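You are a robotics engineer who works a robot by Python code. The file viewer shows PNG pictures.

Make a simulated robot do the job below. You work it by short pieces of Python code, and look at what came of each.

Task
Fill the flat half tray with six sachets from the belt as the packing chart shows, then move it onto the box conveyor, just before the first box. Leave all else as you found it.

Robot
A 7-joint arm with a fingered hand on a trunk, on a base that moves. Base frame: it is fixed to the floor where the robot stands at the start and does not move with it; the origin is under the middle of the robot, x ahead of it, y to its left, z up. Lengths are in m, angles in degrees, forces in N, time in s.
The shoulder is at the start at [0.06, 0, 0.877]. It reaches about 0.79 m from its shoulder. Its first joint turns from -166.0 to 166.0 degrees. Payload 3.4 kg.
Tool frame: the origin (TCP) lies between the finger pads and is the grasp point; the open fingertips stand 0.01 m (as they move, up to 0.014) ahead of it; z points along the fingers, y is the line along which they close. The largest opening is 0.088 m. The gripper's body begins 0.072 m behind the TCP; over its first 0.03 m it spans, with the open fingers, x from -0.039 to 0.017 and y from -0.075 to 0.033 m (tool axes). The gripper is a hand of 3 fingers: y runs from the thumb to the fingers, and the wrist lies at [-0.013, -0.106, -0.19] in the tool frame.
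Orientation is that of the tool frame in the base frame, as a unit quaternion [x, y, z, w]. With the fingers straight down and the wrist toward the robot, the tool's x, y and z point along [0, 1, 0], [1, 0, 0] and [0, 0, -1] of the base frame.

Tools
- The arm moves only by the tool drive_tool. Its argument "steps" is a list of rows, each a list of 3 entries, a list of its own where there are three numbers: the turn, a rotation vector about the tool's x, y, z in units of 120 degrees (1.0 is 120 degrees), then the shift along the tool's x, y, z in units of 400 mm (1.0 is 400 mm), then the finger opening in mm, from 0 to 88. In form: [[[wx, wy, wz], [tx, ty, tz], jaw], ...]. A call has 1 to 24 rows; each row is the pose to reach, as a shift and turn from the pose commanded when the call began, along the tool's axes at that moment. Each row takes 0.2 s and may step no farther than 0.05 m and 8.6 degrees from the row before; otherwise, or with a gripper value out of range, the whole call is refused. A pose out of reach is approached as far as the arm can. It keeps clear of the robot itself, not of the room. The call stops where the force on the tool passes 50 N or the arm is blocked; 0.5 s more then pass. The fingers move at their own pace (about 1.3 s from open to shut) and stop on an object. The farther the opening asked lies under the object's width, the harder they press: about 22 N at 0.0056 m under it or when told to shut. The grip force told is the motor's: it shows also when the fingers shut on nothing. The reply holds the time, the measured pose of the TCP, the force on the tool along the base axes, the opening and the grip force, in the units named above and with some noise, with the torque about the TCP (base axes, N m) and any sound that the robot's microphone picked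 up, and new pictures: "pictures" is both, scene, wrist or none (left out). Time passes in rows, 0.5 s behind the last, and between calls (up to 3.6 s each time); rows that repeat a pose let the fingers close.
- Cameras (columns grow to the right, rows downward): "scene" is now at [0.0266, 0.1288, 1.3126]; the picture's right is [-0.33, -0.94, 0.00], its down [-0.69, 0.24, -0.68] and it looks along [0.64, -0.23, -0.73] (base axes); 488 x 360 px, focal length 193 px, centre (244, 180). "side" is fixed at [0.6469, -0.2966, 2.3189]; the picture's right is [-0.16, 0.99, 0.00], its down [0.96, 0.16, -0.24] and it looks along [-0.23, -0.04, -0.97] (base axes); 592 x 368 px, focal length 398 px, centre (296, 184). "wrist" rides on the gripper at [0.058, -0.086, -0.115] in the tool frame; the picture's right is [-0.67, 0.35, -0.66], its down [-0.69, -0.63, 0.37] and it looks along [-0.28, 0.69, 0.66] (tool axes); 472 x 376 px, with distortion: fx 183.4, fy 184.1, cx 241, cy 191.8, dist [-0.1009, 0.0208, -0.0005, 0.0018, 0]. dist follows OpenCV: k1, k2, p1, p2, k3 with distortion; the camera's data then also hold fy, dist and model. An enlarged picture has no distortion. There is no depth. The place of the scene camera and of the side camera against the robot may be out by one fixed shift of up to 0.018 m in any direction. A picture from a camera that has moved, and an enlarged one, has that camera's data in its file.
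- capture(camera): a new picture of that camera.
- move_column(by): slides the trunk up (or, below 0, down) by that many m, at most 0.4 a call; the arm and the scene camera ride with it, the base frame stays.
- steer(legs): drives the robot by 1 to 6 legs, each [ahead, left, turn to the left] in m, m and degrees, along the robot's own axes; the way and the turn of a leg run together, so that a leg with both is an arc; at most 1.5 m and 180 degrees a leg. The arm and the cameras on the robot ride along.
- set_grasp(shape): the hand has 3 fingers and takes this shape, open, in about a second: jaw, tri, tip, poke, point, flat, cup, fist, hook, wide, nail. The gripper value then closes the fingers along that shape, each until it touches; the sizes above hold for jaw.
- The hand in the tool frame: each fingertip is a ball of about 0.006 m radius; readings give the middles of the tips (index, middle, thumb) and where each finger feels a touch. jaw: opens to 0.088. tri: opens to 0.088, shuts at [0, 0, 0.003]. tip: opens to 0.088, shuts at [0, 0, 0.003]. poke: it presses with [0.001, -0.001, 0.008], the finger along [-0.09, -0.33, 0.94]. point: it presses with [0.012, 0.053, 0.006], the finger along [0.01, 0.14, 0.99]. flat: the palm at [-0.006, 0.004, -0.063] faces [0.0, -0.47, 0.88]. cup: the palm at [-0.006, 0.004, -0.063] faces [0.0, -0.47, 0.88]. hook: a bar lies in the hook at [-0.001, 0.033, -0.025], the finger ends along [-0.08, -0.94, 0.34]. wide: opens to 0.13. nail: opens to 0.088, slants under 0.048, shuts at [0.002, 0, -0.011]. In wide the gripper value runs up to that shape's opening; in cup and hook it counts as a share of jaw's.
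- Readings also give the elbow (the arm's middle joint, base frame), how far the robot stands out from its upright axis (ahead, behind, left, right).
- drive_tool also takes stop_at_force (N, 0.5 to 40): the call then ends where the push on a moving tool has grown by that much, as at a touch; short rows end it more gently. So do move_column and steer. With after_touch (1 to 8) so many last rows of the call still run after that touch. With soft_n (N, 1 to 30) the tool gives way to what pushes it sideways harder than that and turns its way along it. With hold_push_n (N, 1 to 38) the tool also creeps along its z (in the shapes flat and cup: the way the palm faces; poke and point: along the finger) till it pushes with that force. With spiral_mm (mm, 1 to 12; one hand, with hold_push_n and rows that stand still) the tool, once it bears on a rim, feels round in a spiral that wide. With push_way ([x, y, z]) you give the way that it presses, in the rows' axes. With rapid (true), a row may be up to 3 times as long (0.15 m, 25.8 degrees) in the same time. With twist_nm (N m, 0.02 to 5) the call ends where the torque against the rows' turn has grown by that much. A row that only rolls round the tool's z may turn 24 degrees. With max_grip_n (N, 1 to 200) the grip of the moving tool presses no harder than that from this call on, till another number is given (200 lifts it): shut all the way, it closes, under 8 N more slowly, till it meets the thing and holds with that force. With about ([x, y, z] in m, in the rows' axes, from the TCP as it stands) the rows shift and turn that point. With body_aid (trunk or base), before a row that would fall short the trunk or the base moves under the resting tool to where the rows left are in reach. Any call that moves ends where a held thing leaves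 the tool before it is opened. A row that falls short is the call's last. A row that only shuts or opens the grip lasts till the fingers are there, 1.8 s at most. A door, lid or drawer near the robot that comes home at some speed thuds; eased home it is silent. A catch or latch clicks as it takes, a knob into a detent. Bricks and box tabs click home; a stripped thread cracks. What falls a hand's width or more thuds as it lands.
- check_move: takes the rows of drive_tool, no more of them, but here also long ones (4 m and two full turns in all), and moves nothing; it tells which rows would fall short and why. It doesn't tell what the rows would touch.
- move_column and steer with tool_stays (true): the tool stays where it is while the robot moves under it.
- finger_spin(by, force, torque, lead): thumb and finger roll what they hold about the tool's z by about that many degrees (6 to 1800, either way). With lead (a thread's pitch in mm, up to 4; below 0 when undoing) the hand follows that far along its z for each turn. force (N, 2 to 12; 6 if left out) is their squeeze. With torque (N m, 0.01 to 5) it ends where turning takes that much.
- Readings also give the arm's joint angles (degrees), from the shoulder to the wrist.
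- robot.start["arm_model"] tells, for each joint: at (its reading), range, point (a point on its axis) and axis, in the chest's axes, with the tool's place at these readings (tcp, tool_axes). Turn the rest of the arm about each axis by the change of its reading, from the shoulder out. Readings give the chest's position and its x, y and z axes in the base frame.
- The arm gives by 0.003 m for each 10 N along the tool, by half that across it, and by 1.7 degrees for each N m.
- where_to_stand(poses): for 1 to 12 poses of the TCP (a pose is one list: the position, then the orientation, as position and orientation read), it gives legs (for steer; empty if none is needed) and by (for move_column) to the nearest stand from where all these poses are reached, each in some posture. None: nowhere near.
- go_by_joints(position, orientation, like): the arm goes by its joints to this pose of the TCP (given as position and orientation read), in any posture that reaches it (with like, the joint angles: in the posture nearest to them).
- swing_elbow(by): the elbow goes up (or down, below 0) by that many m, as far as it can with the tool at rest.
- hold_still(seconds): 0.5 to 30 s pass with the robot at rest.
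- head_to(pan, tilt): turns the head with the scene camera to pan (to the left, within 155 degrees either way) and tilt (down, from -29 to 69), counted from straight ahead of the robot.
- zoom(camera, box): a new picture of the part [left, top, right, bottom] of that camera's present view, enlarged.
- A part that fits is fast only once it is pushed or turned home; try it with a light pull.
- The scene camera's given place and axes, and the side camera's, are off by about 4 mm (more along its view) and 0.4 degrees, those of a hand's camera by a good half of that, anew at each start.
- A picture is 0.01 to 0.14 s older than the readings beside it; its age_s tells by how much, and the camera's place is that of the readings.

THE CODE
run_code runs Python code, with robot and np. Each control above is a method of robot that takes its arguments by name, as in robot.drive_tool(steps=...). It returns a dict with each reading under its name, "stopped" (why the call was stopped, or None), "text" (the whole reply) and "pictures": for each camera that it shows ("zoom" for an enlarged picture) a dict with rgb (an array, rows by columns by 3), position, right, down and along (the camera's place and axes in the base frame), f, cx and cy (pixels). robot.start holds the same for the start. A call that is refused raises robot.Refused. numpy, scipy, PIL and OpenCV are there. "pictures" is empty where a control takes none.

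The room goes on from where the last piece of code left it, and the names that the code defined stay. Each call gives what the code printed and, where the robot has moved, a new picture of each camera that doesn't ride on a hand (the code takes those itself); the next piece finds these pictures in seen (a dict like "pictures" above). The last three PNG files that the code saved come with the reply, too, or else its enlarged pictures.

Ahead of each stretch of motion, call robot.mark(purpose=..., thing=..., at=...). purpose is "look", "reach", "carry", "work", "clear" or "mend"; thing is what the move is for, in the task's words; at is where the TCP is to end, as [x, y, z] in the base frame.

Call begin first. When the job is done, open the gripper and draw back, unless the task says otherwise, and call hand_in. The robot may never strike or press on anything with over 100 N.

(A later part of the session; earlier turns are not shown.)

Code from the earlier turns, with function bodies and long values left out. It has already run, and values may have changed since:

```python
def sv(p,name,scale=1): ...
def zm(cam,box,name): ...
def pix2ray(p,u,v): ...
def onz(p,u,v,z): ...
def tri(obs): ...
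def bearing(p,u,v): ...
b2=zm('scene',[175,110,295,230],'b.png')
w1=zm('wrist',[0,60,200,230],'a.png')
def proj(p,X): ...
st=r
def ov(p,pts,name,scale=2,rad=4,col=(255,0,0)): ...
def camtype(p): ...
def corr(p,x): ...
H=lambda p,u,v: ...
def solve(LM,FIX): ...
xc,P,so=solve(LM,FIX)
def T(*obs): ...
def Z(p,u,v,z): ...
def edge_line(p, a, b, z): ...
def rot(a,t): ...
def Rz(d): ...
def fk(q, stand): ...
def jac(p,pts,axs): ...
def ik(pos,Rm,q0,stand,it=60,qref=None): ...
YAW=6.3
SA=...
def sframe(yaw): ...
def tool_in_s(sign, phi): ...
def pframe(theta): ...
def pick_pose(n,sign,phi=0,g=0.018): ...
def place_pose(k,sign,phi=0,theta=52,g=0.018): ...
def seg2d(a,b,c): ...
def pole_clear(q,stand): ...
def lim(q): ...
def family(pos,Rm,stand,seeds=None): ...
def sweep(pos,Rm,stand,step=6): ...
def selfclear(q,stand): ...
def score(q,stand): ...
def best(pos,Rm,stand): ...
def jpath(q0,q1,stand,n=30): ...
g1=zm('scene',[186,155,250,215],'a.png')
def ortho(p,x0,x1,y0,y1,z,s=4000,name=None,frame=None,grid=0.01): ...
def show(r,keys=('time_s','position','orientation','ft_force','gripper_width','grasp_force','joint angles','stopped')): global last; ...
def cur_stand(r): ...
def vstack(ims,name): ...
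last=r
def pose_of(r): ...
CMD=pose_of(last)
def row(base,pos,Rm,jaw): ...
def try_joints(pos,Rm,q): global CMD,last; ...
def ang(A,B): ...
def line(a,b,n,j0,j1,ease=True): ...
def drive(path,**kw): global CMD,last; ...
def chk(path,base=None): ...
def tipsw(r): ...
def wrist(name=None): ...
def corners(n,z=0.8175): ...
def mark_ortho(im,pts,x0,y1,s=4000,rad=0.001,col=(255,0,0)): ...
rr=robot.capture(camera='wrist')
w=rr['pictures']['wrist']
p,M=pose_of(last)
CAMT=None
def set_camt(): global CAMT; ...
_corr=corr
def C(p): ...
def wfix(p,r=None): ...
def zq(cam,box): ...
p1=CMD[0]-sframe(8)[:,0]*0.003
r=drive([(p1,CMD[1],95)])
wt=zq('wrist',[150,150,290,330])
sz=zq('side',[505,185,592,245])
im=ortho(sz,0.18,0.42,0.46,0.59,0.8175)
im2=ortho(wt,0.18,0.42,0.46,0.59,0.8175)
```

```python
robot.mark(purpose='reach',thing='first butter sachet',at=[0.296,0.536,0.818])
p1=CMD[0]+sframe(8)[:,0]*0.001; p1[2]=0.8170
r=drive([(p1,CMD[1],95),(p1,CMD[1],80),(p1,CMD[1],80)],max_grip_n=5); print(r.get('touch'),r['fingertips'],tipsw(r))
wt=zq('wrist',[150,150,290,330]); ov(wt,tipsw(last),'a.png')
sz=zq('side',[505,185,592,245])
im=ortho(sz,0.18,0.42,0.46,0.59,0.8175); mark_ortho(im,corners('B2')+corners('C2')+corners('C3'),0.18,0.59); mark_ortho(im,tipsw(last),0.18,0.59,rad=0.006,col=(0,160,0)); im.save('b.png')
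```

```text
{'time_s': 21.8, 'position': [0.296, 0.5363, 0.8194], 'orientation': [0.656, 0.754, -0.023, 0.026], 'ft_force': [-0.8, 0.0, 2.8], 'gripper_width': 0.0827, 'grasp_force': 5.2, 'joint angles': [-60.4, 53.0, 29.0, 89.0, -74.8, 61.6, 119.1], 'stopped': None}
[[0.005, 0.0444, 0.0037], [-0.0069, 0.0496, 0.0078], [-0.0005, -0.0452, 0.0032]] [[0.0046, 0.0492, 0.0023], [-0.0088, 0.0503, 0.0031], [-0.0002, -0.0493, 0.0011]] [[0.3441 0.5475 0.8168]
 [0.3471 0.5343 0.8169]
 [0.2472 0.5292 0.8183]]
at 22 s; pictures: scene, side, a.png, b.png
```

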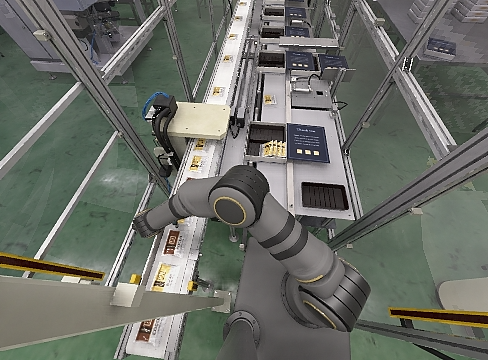

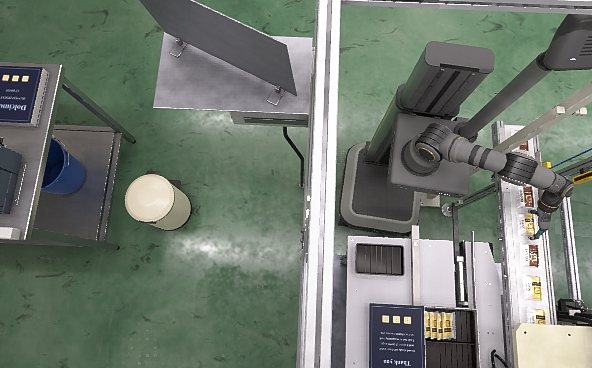

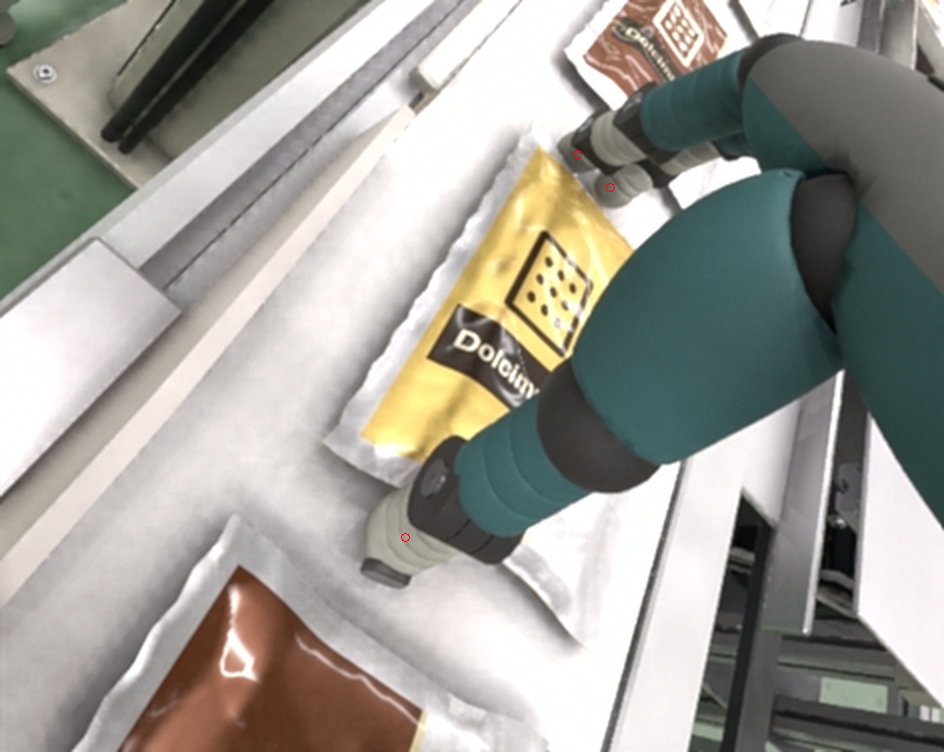

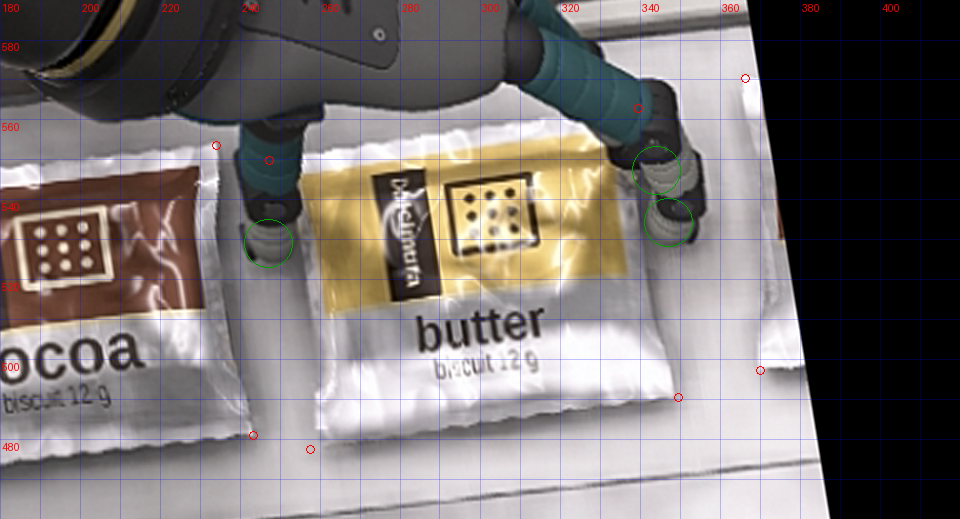

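```python
robot.mark(purpose='carry',thing='first butter sachet',at=[0.52,-0.09,0.80])
path=[(CMD[0]+[0,0,dz],CMD[1],80) for dz in (0.004,0.014,0.032,0.05)]
r=drive(path); print(r.get('touch'),r['fingertips'],tipsw(r))
wt=zq('wrist',[130,140,310,350]); ov(wt,tipsw(last),'a.png')
sz=zq('side',[505,185,592,245]); ov(C(sz),tipsw(last),'b.png')
```

```text
{'time_s': 23.1, 'position': [0.2945, 0.5377, 0.8423], 'orientation': [0.656, 0.754, -0.024, 0.027], 'ft_force': [0.1, 1.0, -0.2], 'gripper_width': 0.0787, 'grasp_force': 0.0, 'joint angles': [-60.0, 49.4, 29.8, 89.9, -72.2, 62.9, 116.6], 'stopped': 'stopped in row 4: the held thing left the tool; the commanded pose is now the measured one'}
time_s: 23.1
position: [0.2945, 0.5377, 0.8423]
orientation: [0.656, 0.754, -0.024, 0.027]
ft_force: [0.1, 1.0, -0.2]
ft_torque: [-0.03, 0.02, 0.0]
gripper_width: 0.0787
grasp_force: 0.0
shape: wide
fingertips: [[0.005, 0.0454, 0.0026], [-0.0091, 0.0459, 0.0034], [-0.0003, -0.047, 0.0017]]
joint angles: [-60.0, 49.4, 29.8, 89.9, -72.2, 62.9, 116.6]
elbow: [0.2218, 0.271, 1.2177]
joints allow a turn about the tool's z of: [70.0, -70.0]
trunk travel left (down, up): [-0.543, 0.047]
robot x, y, heading: [0.0706, 0.0724, -0.0]
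stands out: [0.29, 0.279, 0.536, 0.279]
chest position: [0.0673, 0.0751, 1.0702]
chest axes: [[1.0, 0.0, 0.0006], [0.0, 1.0, -0.0017], [-0.0006, 0.0017, 1.0]]
head pan, tilt: [11.9, 57.9]
stopped in row 4: the held thing left the tool; the commanded pose is now the measured one
None [[0.005, 0.0454, 0.0026], [-0.0091, 0.0459, 0.0034], [-0.0003, -0.047, 0.0017]] [[0.3388 0.5487 0.8393]
 [0.3412 0.5348 0.8395]
 [0.248  0.5308 0.8407]]
at 23 s; pictures: scene, side, a.png, b.png
```

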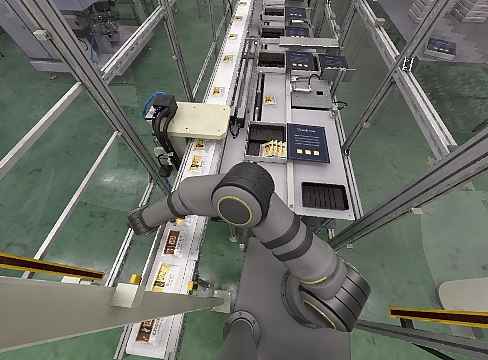

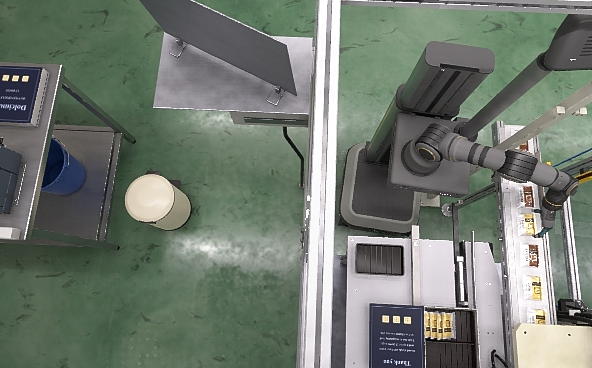

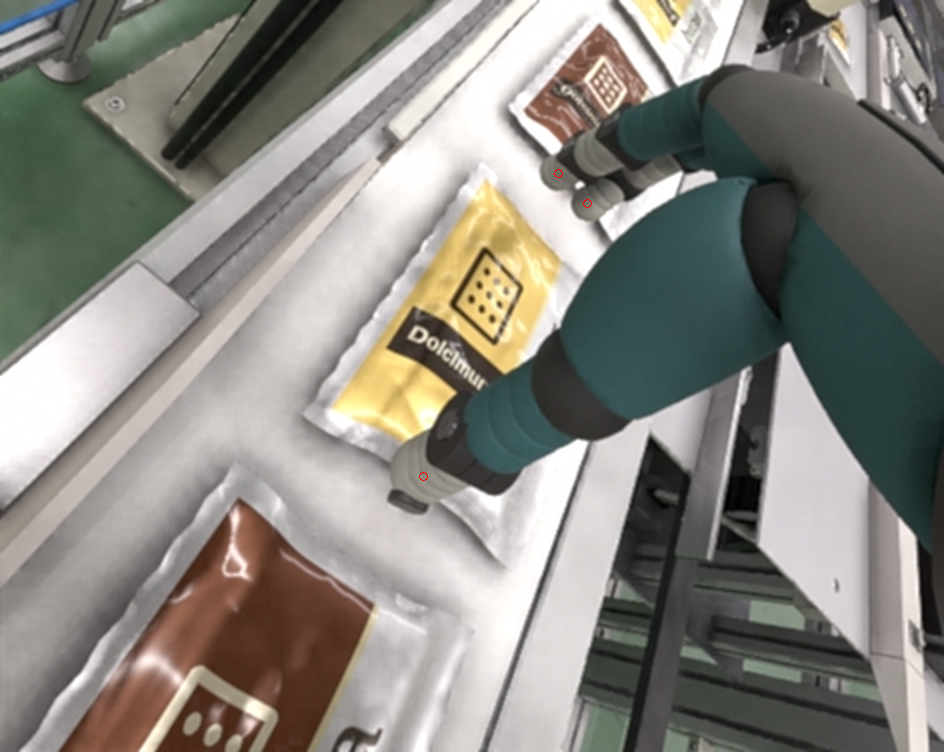

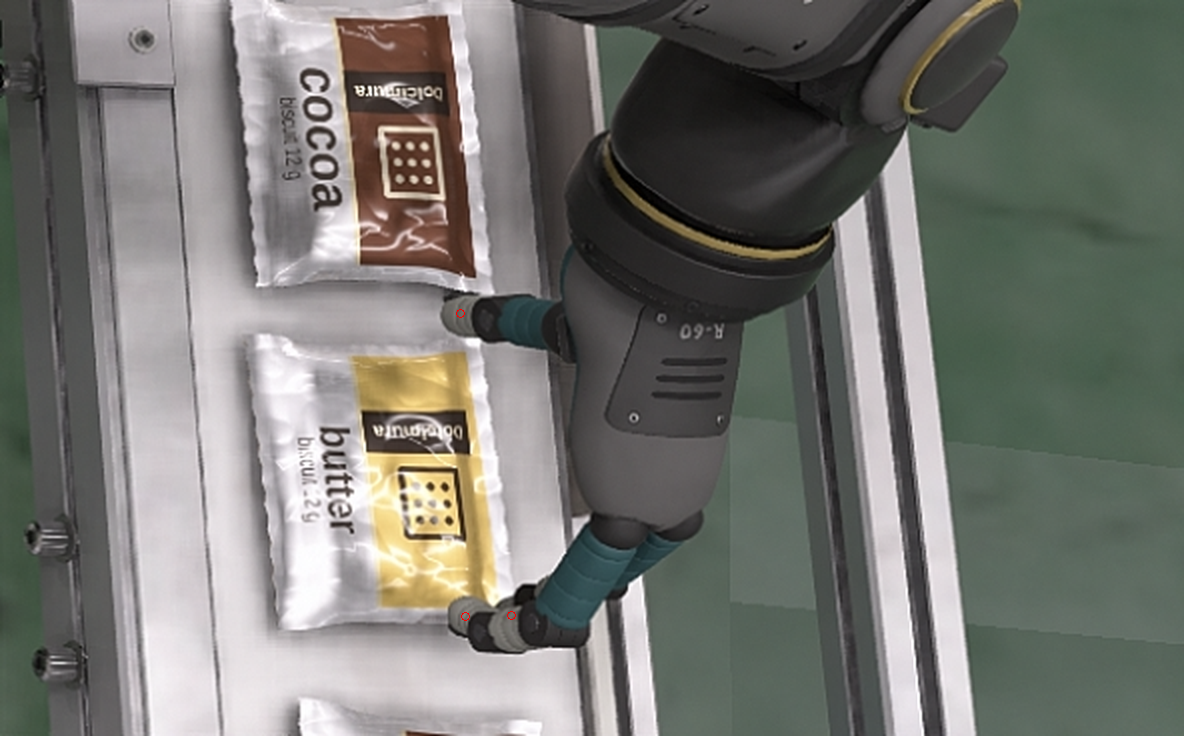

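```python
def ontool(p,u,v,x,r=None):
    pp,M=pose_of(r or last); q=C(p); o=M.T@(q['position']-pp); d=M.T@pix2ray(q,u/2,v/2); t=(x-o[0])/d[0]; return (o+t*d).round(4)
sz2=zq('side',[530,200,570,240]); ov(C(sz2),tipsw(last),'a.png')
wt2=zq('wrist',[170,235,270,315]); ov(wt2,tipsw(last),'b.png')
print('thumb IP',ontool(wt,448,425,0.008),ontool(sz,487,320,-0.008))
im=ortho(sz,0.18,0.42,0.46,0.59,0.8175); mark_ortho(im,corners('B2')+corners('C2')+corners('C3'),0.18,0.59)
im2=ortho(wt,0.18,0.42,0.46,0.59,0.8175); mark_ortho(im2,corners('B2')+corners('C2')+corners('C3'),0.18,0.59)
vstack([im,im2],'c.png')
```

```text
thumb IP [ 0.008  -0.0425 -0.0146] [-0.008  -0.0409 -0.0213]
at 23 s; pictures: a.png, b.png, c.png
```

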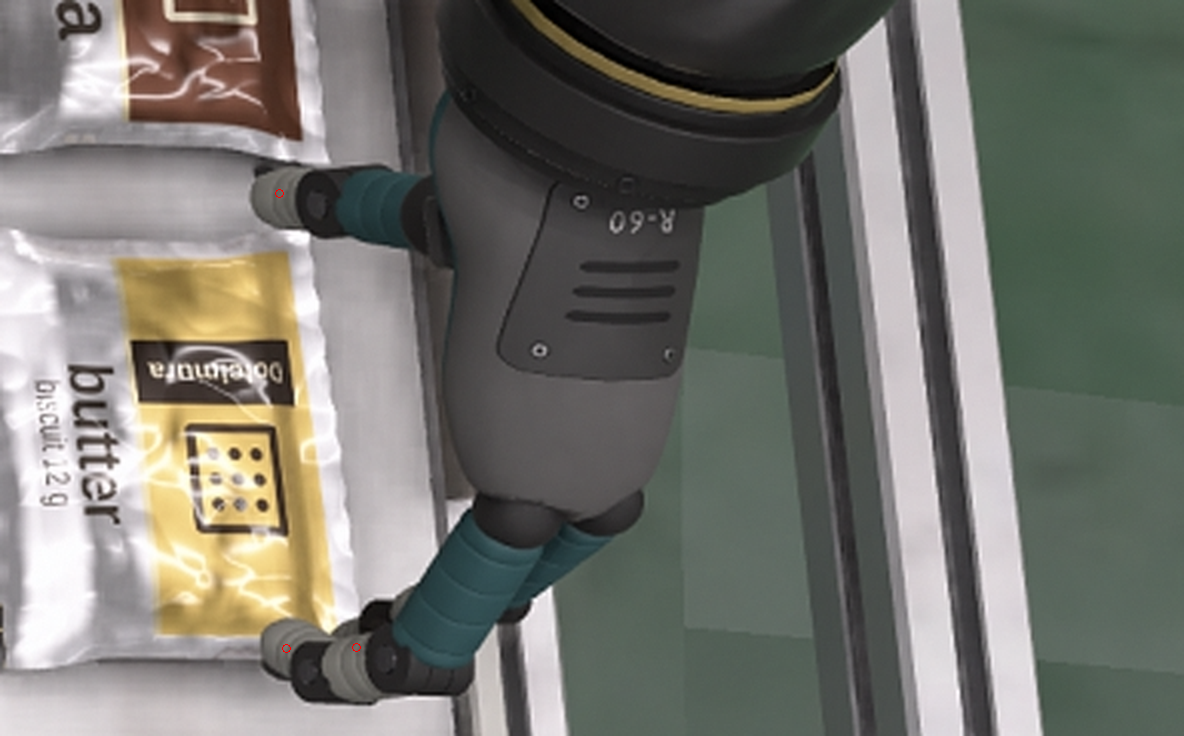

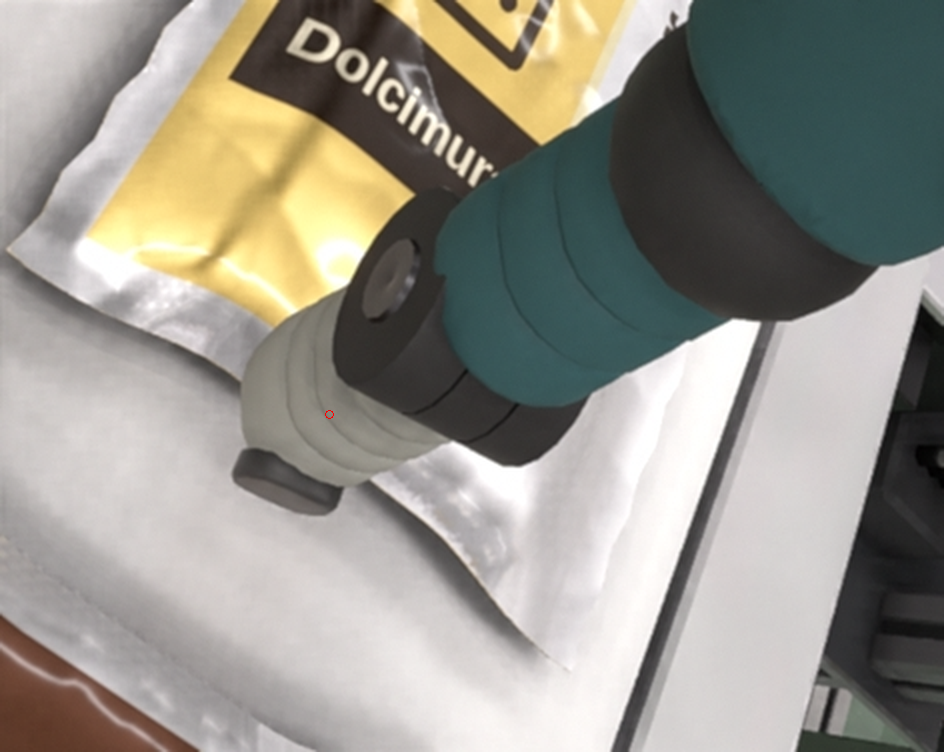

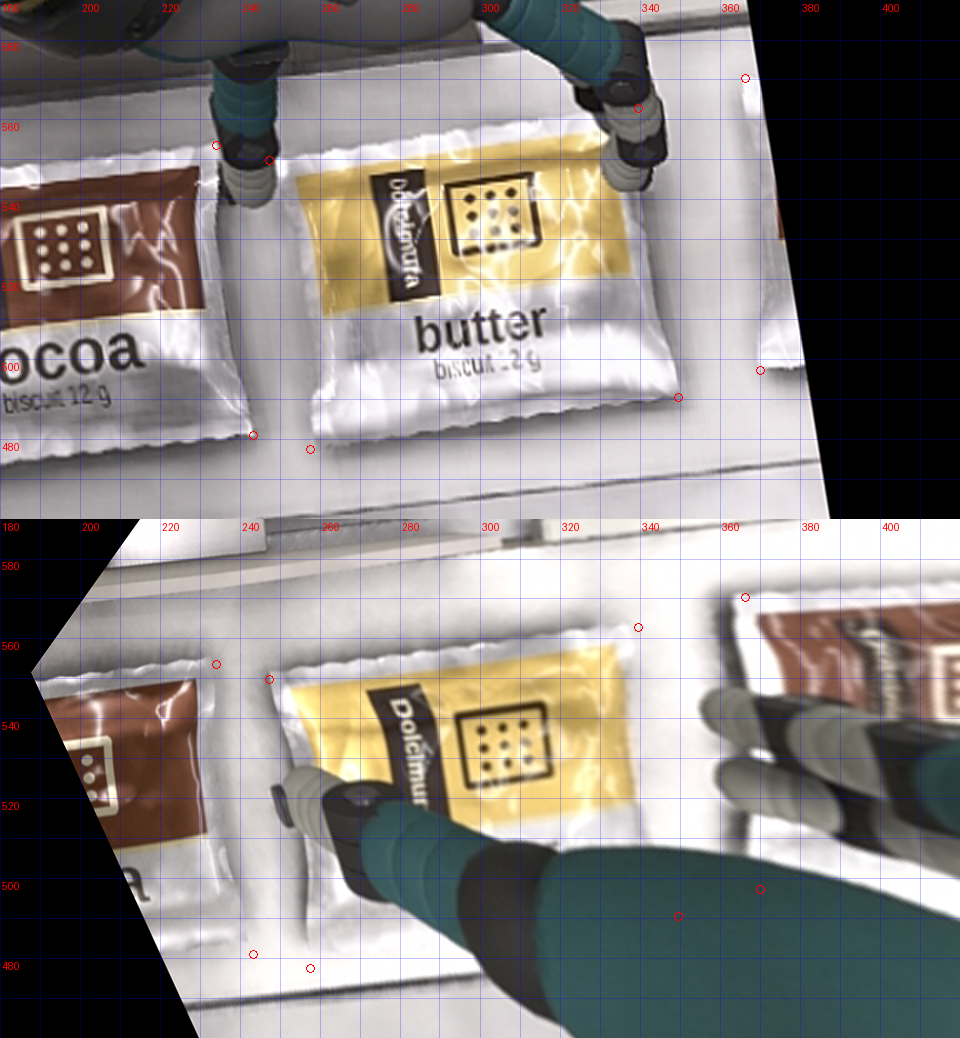

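```python
def Rx(d): return rot([1,0,0],np.radians(d))
SA['B2']=(0.2980,0.5203,7.7)
pos,Rm=pick_pose('B2',1,phi=3,g=0.014); Rm=Rm@Rx(-1.1)
robot.mark(purpose='mend',thing='first butter sachet',at=pos.round(4).tolist())
P_=lambda z:np.array([pos[0],pos[1],z])
r=drive([(P_(0.838),Rm,96),(P_(0.834),Rm,96),(P_(0.830),Rm,96),(P_(0.826),Rm,96),(P_(0.822),Rm,96),(P_(0.819),Rm,96),(P_(0.8165),Rm,96)])
print(r.get('touch'),r['fingertips'],tipsw(r))
wt=zq('wrist',[150,150,290,330]); ov(wt,tipsw(last),'a.png')
sz=zq('side',[505,185,592,245])
im=ortho(sz,0.18,0.42,0.46,0.59,0.8175); mark_ortho(im,corners('B2')+corners('C2')+corners('C3'),0.18,0.59); mark_ortho(im,tipsw(last),0.18,0.59,rad=0.006,col=(0,160,0)); im.save('b.png')
```

```text
{'time_s': 25.0, 'position': [0.2954, 0.5335, 0.8183], 'orientation': [0.656, 0.754, -0.012, 0.024], 'ft_force': [0.4, 0.0, -0.6], 'gripper_width': 0.0954, 'grasp_force': 0.0, 'joint angles': [-61.3, 51.7, 27.6, 91.3, -75.6, 60.2, 121.6], 'stopped': None}
[None, None, [0.0033, -0.0612, 0.0039]] [[0.0052, 0.0531, -0.0001], [-0.0091, 0.0541, 0.0019], [-0.0001, -0.0536, -0.0009]] [[0.3473 0.546  0.8188]
 [0.3503 0.5319 0.8176]
 [0.2423 0.526  0.8185]]
at 25 s; pictures: scene, side, a.png, b.png
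```

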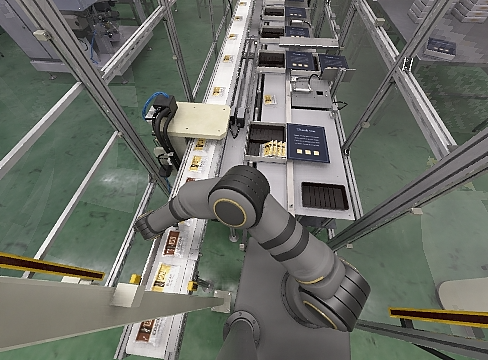

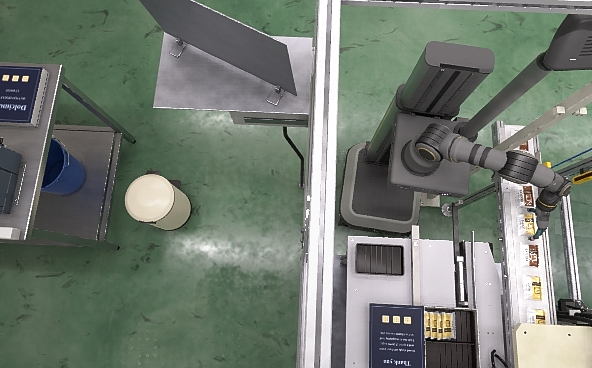

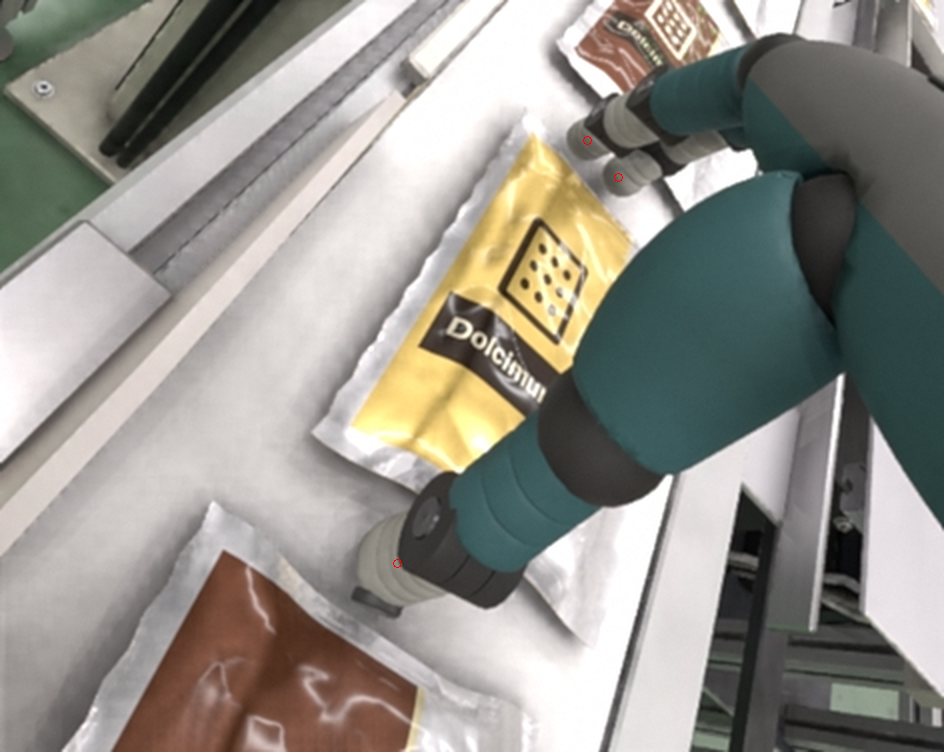

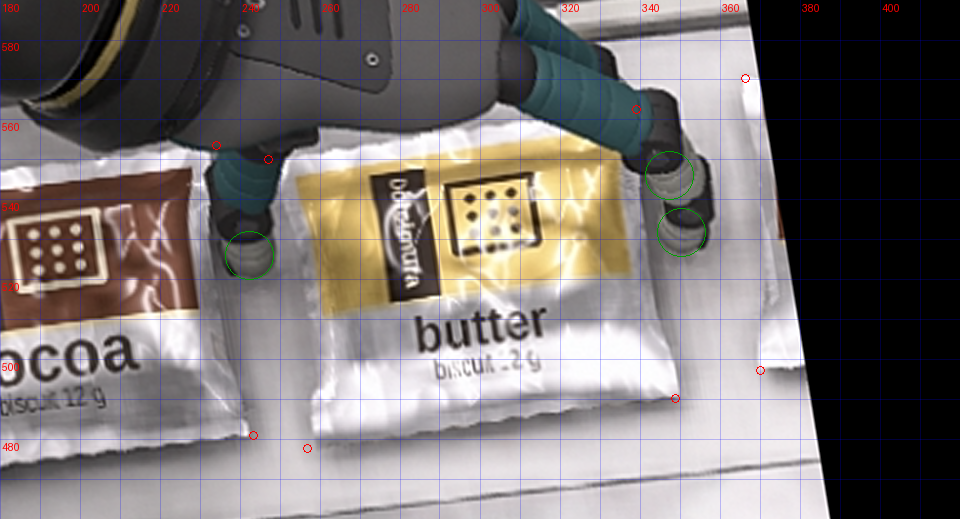

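```python
p1=CMD[0]+sframe(8)[:,0]*0.001
r=drive([(p1+[0,0,-0.0015],CMD[1],96),(p1+[0,0,-0.003],CMD[1],96),(p1+[0,0,-0.003],CMD[1],96),(p1+[0,0,-0.003],CMD[1],96)],stop_at_force=3)
print(r.get('touch'),r['fingertips'],tipsw(r),CMD[0])
```

```text
{'time_s': 26.3, 'position': [0.2968, 0.5336, 0.8163], 'orientation': [0.656, 0.754, -0.011, 0.025], 'ft_force': [-0.5, -0.2, 0.7], 'gripper_width': 0.0954, 'grasp_force': 0.2, 'joint angles': [-61.3, 51.9, 27.3, 91.4, -75.9, 59.9, 122.0], 'stopped': None}
[None, [-0.0067, 0.0576, 0.0069], [0.0016, -0.0542, 0.0051]] [[0.0052, 0.0531, -0.0001], [-0.0091, 0.0541, 0.0019], [-0.0001, -0.0536, -0.0009]] [[0.3487 0.5461 0.817 ]
 [0.3517 0.532  0.8158]
 [0.2437 0.5261 0.8163]] [0.2971 0.5343 0.8135]
at 26 s; pictures: scene, side
```

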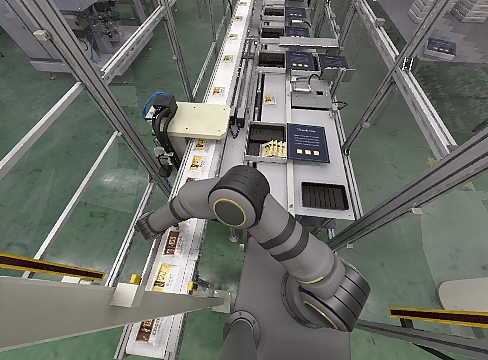

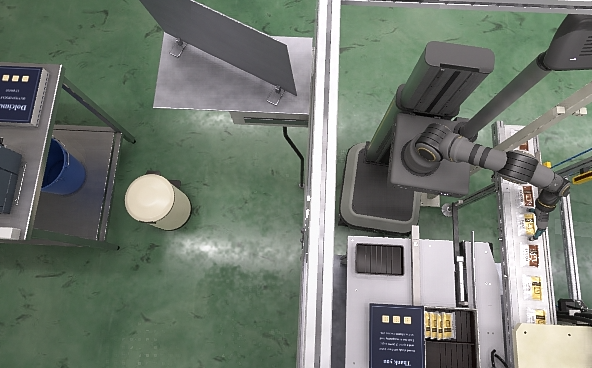

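```python
p1=CMD[0]+[0,0,0.0005]
r=drive([(CMD[0],CMD[1],80),(p1,CMD[1],80),(p1,CMD[1],80)],max_grip_n=4)
print(r.get('touch'),r['fingertips'],tipsw(r),CMD[0])
wt=zq('wrist',[150,150,290,330]); ov(wt,tipsw(last),'a.png')
sz=zq('side',[505,185,592,245])
im=ortho(sz,0.18,0.42,0.46,0.59,0.8175); mark_ortho(im,corners('B2')+corners('C2')+corners('C3'),0.18,0.59); mark_ortho(im,tipsw(last),0.18,0.59,rad=0.006,col=(0,160,0)); im.save('b.png')
```

```text
{'time_s': 27.6, 'position': [0.2972, 0.5334, 0.8168], 'orientation': [0.657, 0.754, -0.008, 0.027], 'ft_force': [-0.8, -0.8, 4.3], 'gripper_width': 0.0947, 'grasp_force': 3.9, 'joint angles': [-61.4, 51.9, 27.2, 91.4, -76.1, 60.1, 122.2], 'stopped': None}
[None, [-0.0063, 0.0549, 0.0082], [0.0013, -0.053, 0.0046]] [[0.0053, 0.0532, 0.0009], [-0.0086, 0.0518, 0.0026], [-0.0001, -0.0536, -0.0009]] [[0.3492 0.5459 0.8169]
 [0.3497 0.5319 0.8159]
 [0.2441 0.526  0.8164]] [0.2971 0.5343 0.814 ]
at 28 s; pictures: scene, side, a.png, b.png
```

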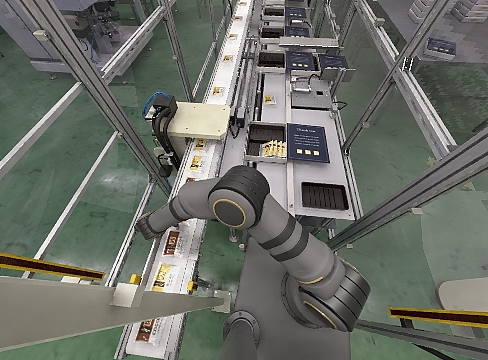

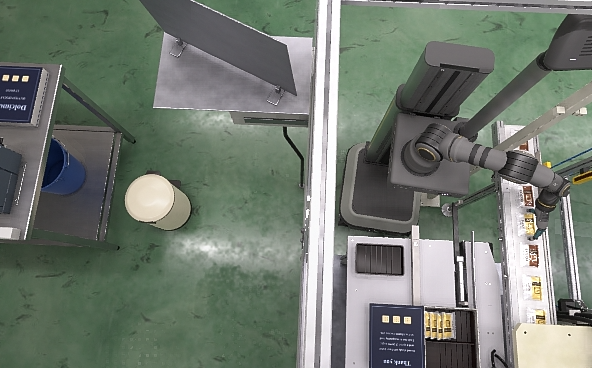

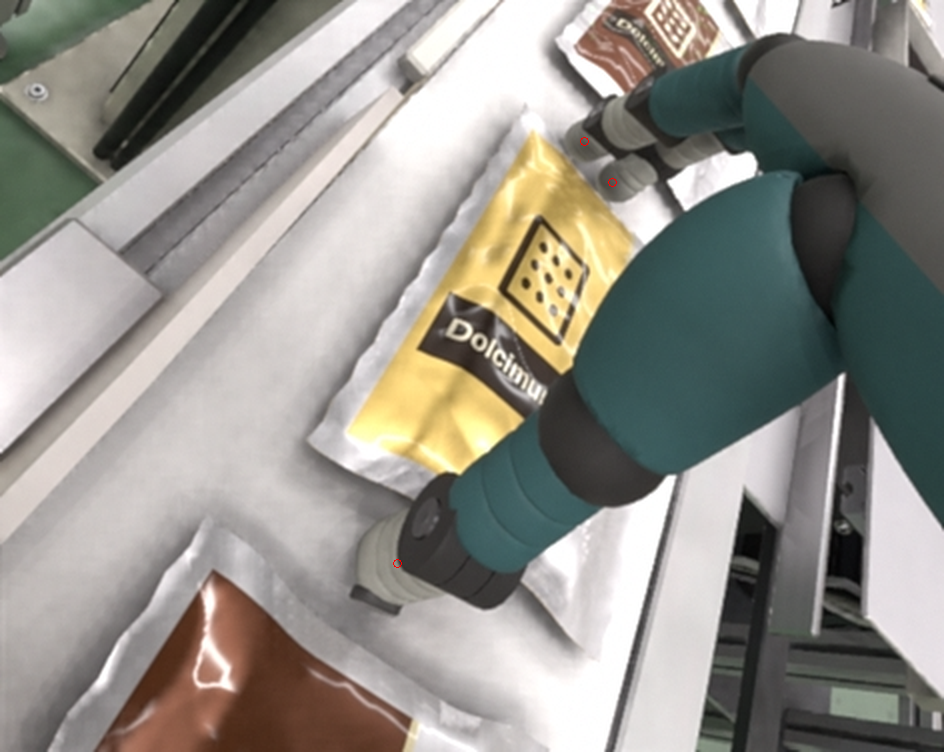

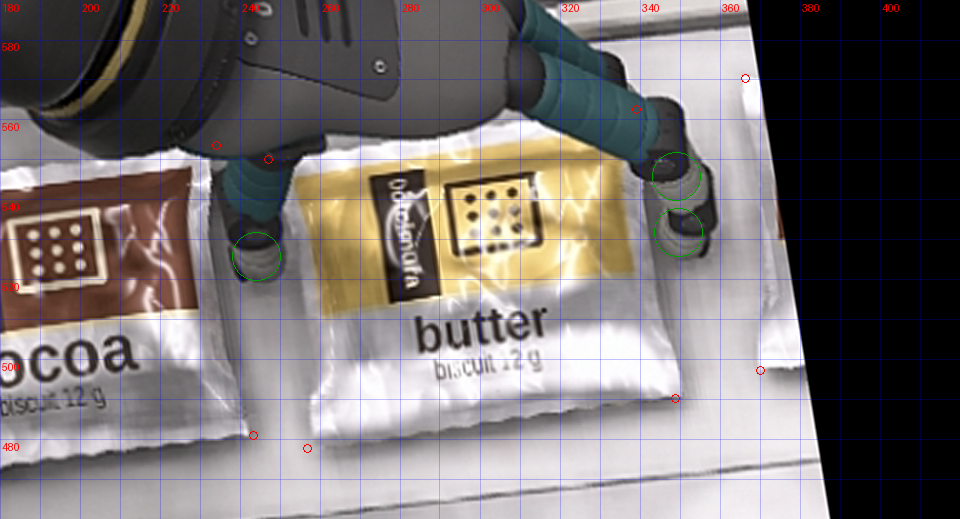

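```python
p0=CMD[0].copy()
r=drive([(p0+[0,0,dz],CMD[1],80) for dz in (0.0007,0.0014,0.002,0.002,0.002,0.002)],max_grip_n=4)
print(r.get('touch'),r['fingertips'],tipsw(r),CMD[0])
wt=zq('wrist',[150,150,290,330]); ov(wt,tipsw(last),'a.png')
```

```text
{'time_s': 29.0, 'position': [0.295, 0.5332, 0.8169], 'orientation': [0.656, 0.754, -0.009, 0.025], 'ft_force': [0.8, 0.5, 3.4], 'gripper_width': 0.083, 'grasp_force': 3.8, 'joint angles': [-61.3, 51.7, 27.4, 91.5, -75.8, 60.1, 121.9], 'stopped': None}
[[0.0051, 0.0453, 0.0028], [-0.0072, 0.0518, 0.0079], [-0.001, -0.0454, 0.0013]] [[0.005, 0.0505, 0.0019], [-0.0082, 0.0521, 0.0033], [-0.0005, -0.05, 0.0014]] [[0.3444 0.5451 0.8157]
 [0.3478 0.5322 0.815 ]
 [0.2456 0.5257 0.8146]] [0.2971 0.5343 0.816 ]
at 29 s; pictures: scene, side, a.png
```

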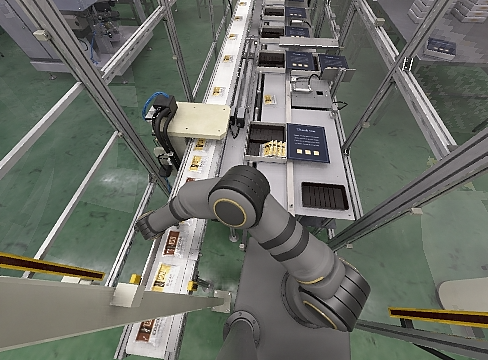

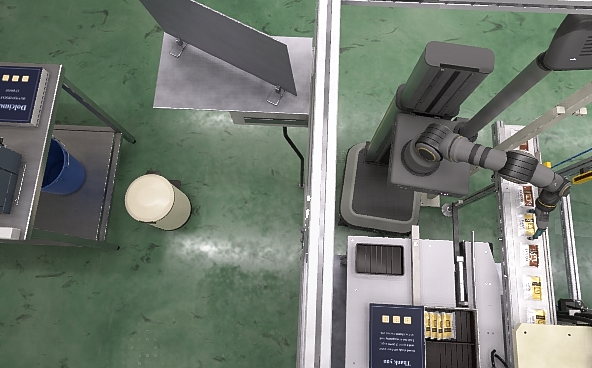

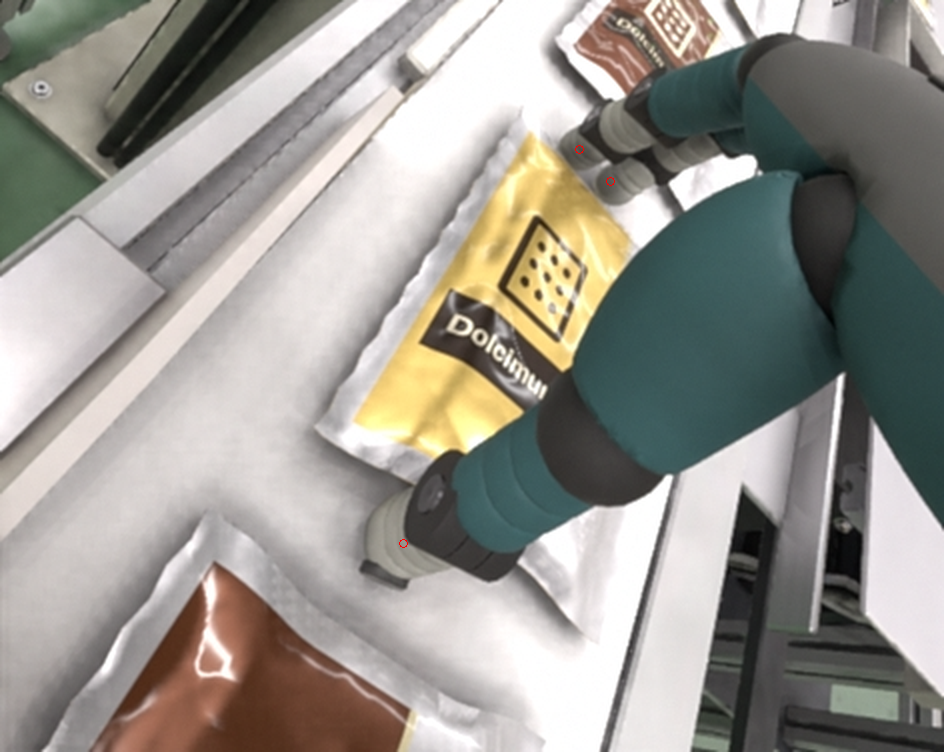

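```python
robot.mark(purpose='carry',thing='first butter sachet',at=[0.52,-0.09,0.80])
p0=CMD[0].copy()
r=drive([(p0+[0,0,dz],CMD[1],80) for dz in (0.002,0.005,0.010,0.017,0.025)])
print(r.get('touch'),r['fingertips'],tipsw(r),CMD[0])
wt=zq('wrist',[130,140,310,350]); ov(wt,tipsw(last),'a.png')
sz=zq('side',[505,185,592,245]); ov(C(sz),tipsw(last),'b.png')
```

```text
{'time_s': 30.6, 'position': [0.2983, 0.5328, 0.8366], 'orientation': [0.657, 0.753, -0.012, 0.025], 'ft_force': [0.4, -0.4, -1.1], 'gripper_width': 0.0783, 'grasp_force': 0.0, 'joint angles': [-60.6, 49.1, 28.2, 92.1, -73.9, 60.8, 119.8], 'stopped': 'stopped in row 5: the held thing left the tool; the commanded pose is now the measured one'}
time_s: 30.6
position: [0.2983, 0.5328, 0.8366]
orientation: [0.657, 0.753, -0.012, 0.025]
ft_force: [0.4, -0.4, -1.1]
ft_torque: [0.02, 0.01, -0.04]
gripper_width: 0.0783
grasp_force: 0.0
shape: wide
fingertips: [[0.0052, 0.042, 0.0043], [-0.0093, 0.046, 0.0029], [0.0003, -0.0462, 0.0015]]
joint angles: [-60.6, 49.1, 28.2, 92.1, -73.9, 60.8, 119.8]
elbow: [0.2207, 0.2691, 1.2179]
joints allow a turn about the tool's z of: [70.0, -70.0]
trunk travel left (down, up): [-0.543, 0.047]
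robot x, y, heading: [0.0706, 0.0724, -0.0]
stands out: [0.292, 0.279, 0.529, 0.279]
chest position: [0.0673, 0.0749, 1.0702]
chest axes: [[1.0, 0.0, 0.0006], [0.0, 1.0, -0.0015], [-0.0006, 0.0015, 1.0]]
head pan, tilt: [11.9, 57.9]
stopped in row 5: the held thing left the tool; the commanded pose is now the measured one
None [[0.0052, 0.042, 0.0043], [-0.0093, 0.046, 0.0029], [0.0003, -0.0462, 0.0015]] [[0.3393 0.5434 0.8326]
 [0.3452 0.5297 0.8349]
 [0.2525 0.5267 0.8344]] [0.2983 0.5328 0.8366]
at 31 s; pictures: scene, side, a.png, b.png
```

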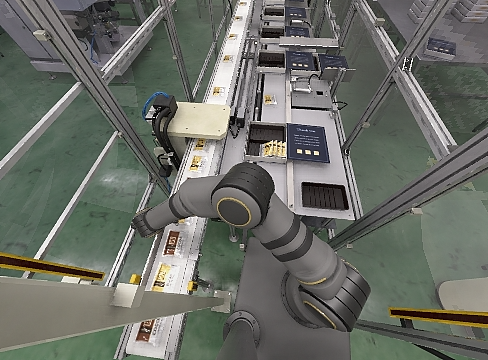

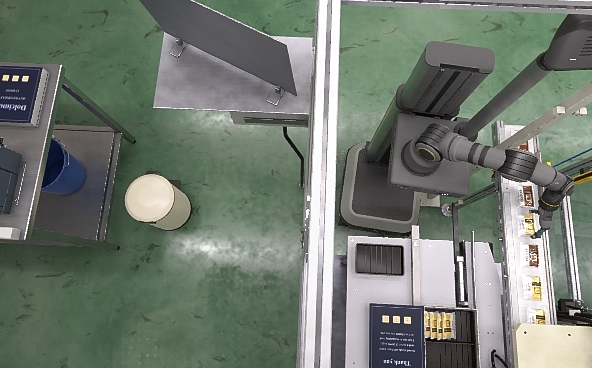

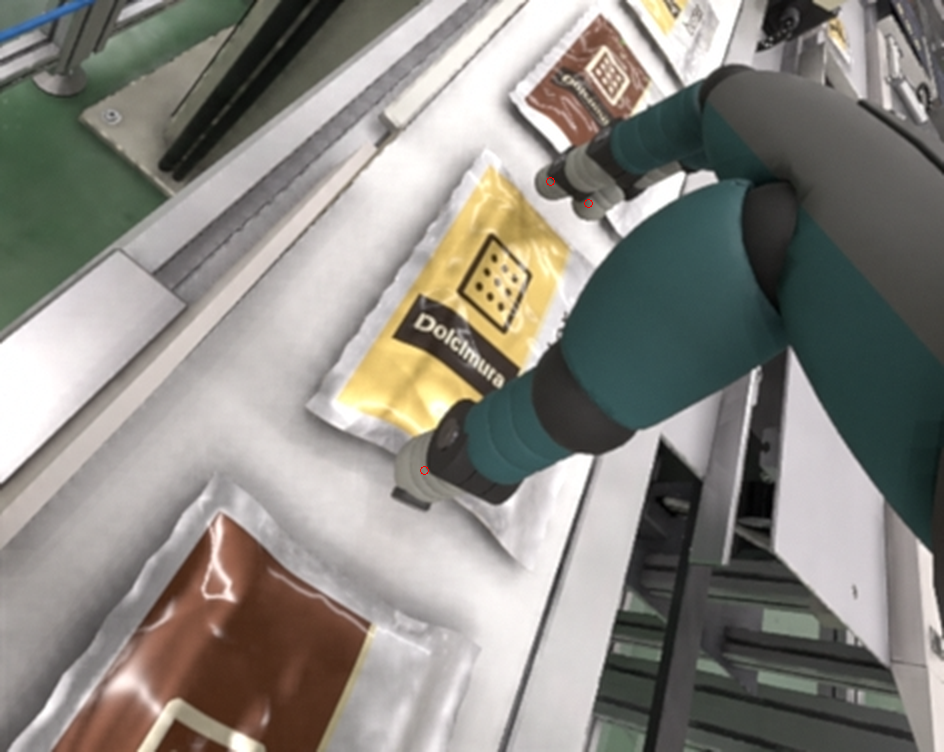

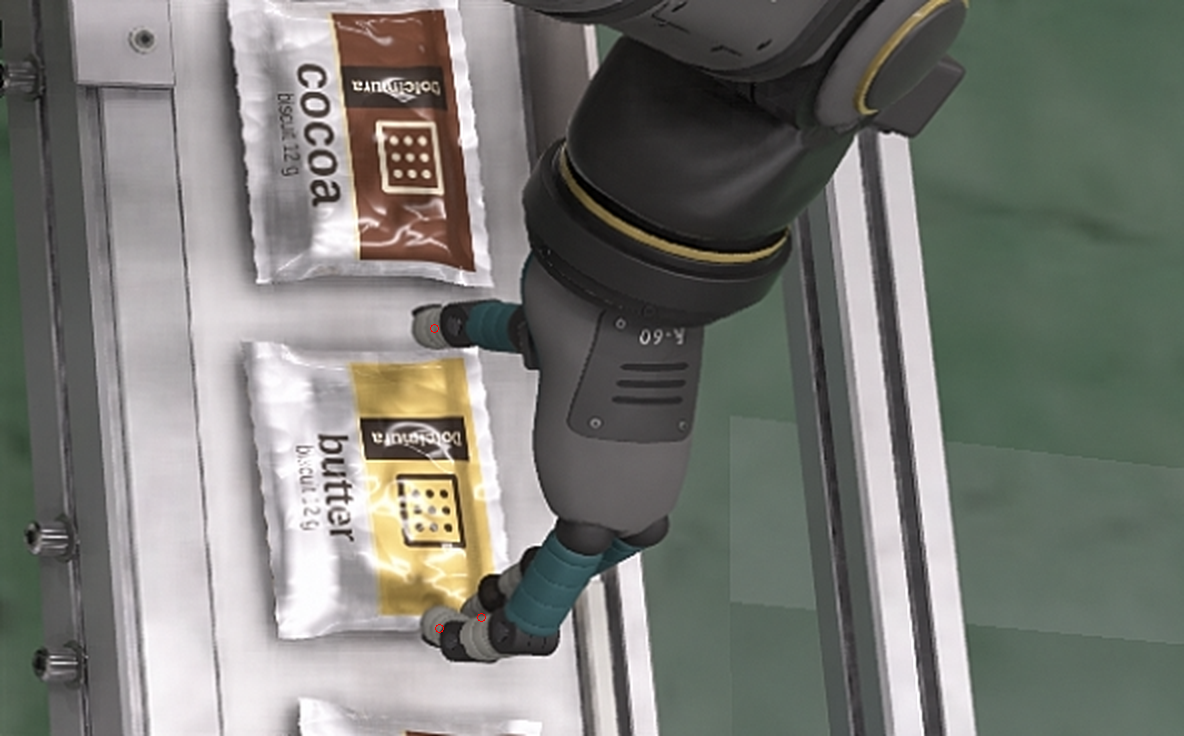

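```python
LF=(np.zeros(3),Rz(YAW))
def toL(X): return Rz(YAW).T@np.asarray(X)
def frL(X): return Rz(YAW)@np.asarray(X)
ra=zq('side',[488,215,548,275]); 
print(toL([0.30,0.52,0]),toL([0.53,0.5486,0]),toL([-0.033,0.487,0]))
ims=[ortho(p,0.34,0.52,0.38,0.48,0.815,s=6000,frame=LF,grid=0.005) for p in (ra,g1)]
vstack(ims,'a.png')
rw=zq('wrist',[200,230,330,376]); sv(rw,'b.png',2)
ims=[ortho(p,0.40,0.58,0.38,0.48,0.815,s=6000,frame=LF,grid=0.005) for p in (wfix(w1,st),b2)]
vstack(ims,'c.png')
```

```text
[0.3553 0.4839 0.    ] [0.587  0.4871 0.    ] [0.0206 0.4877 0.    ]
at 31 s; pictures: a.png, b.png, c.png
```

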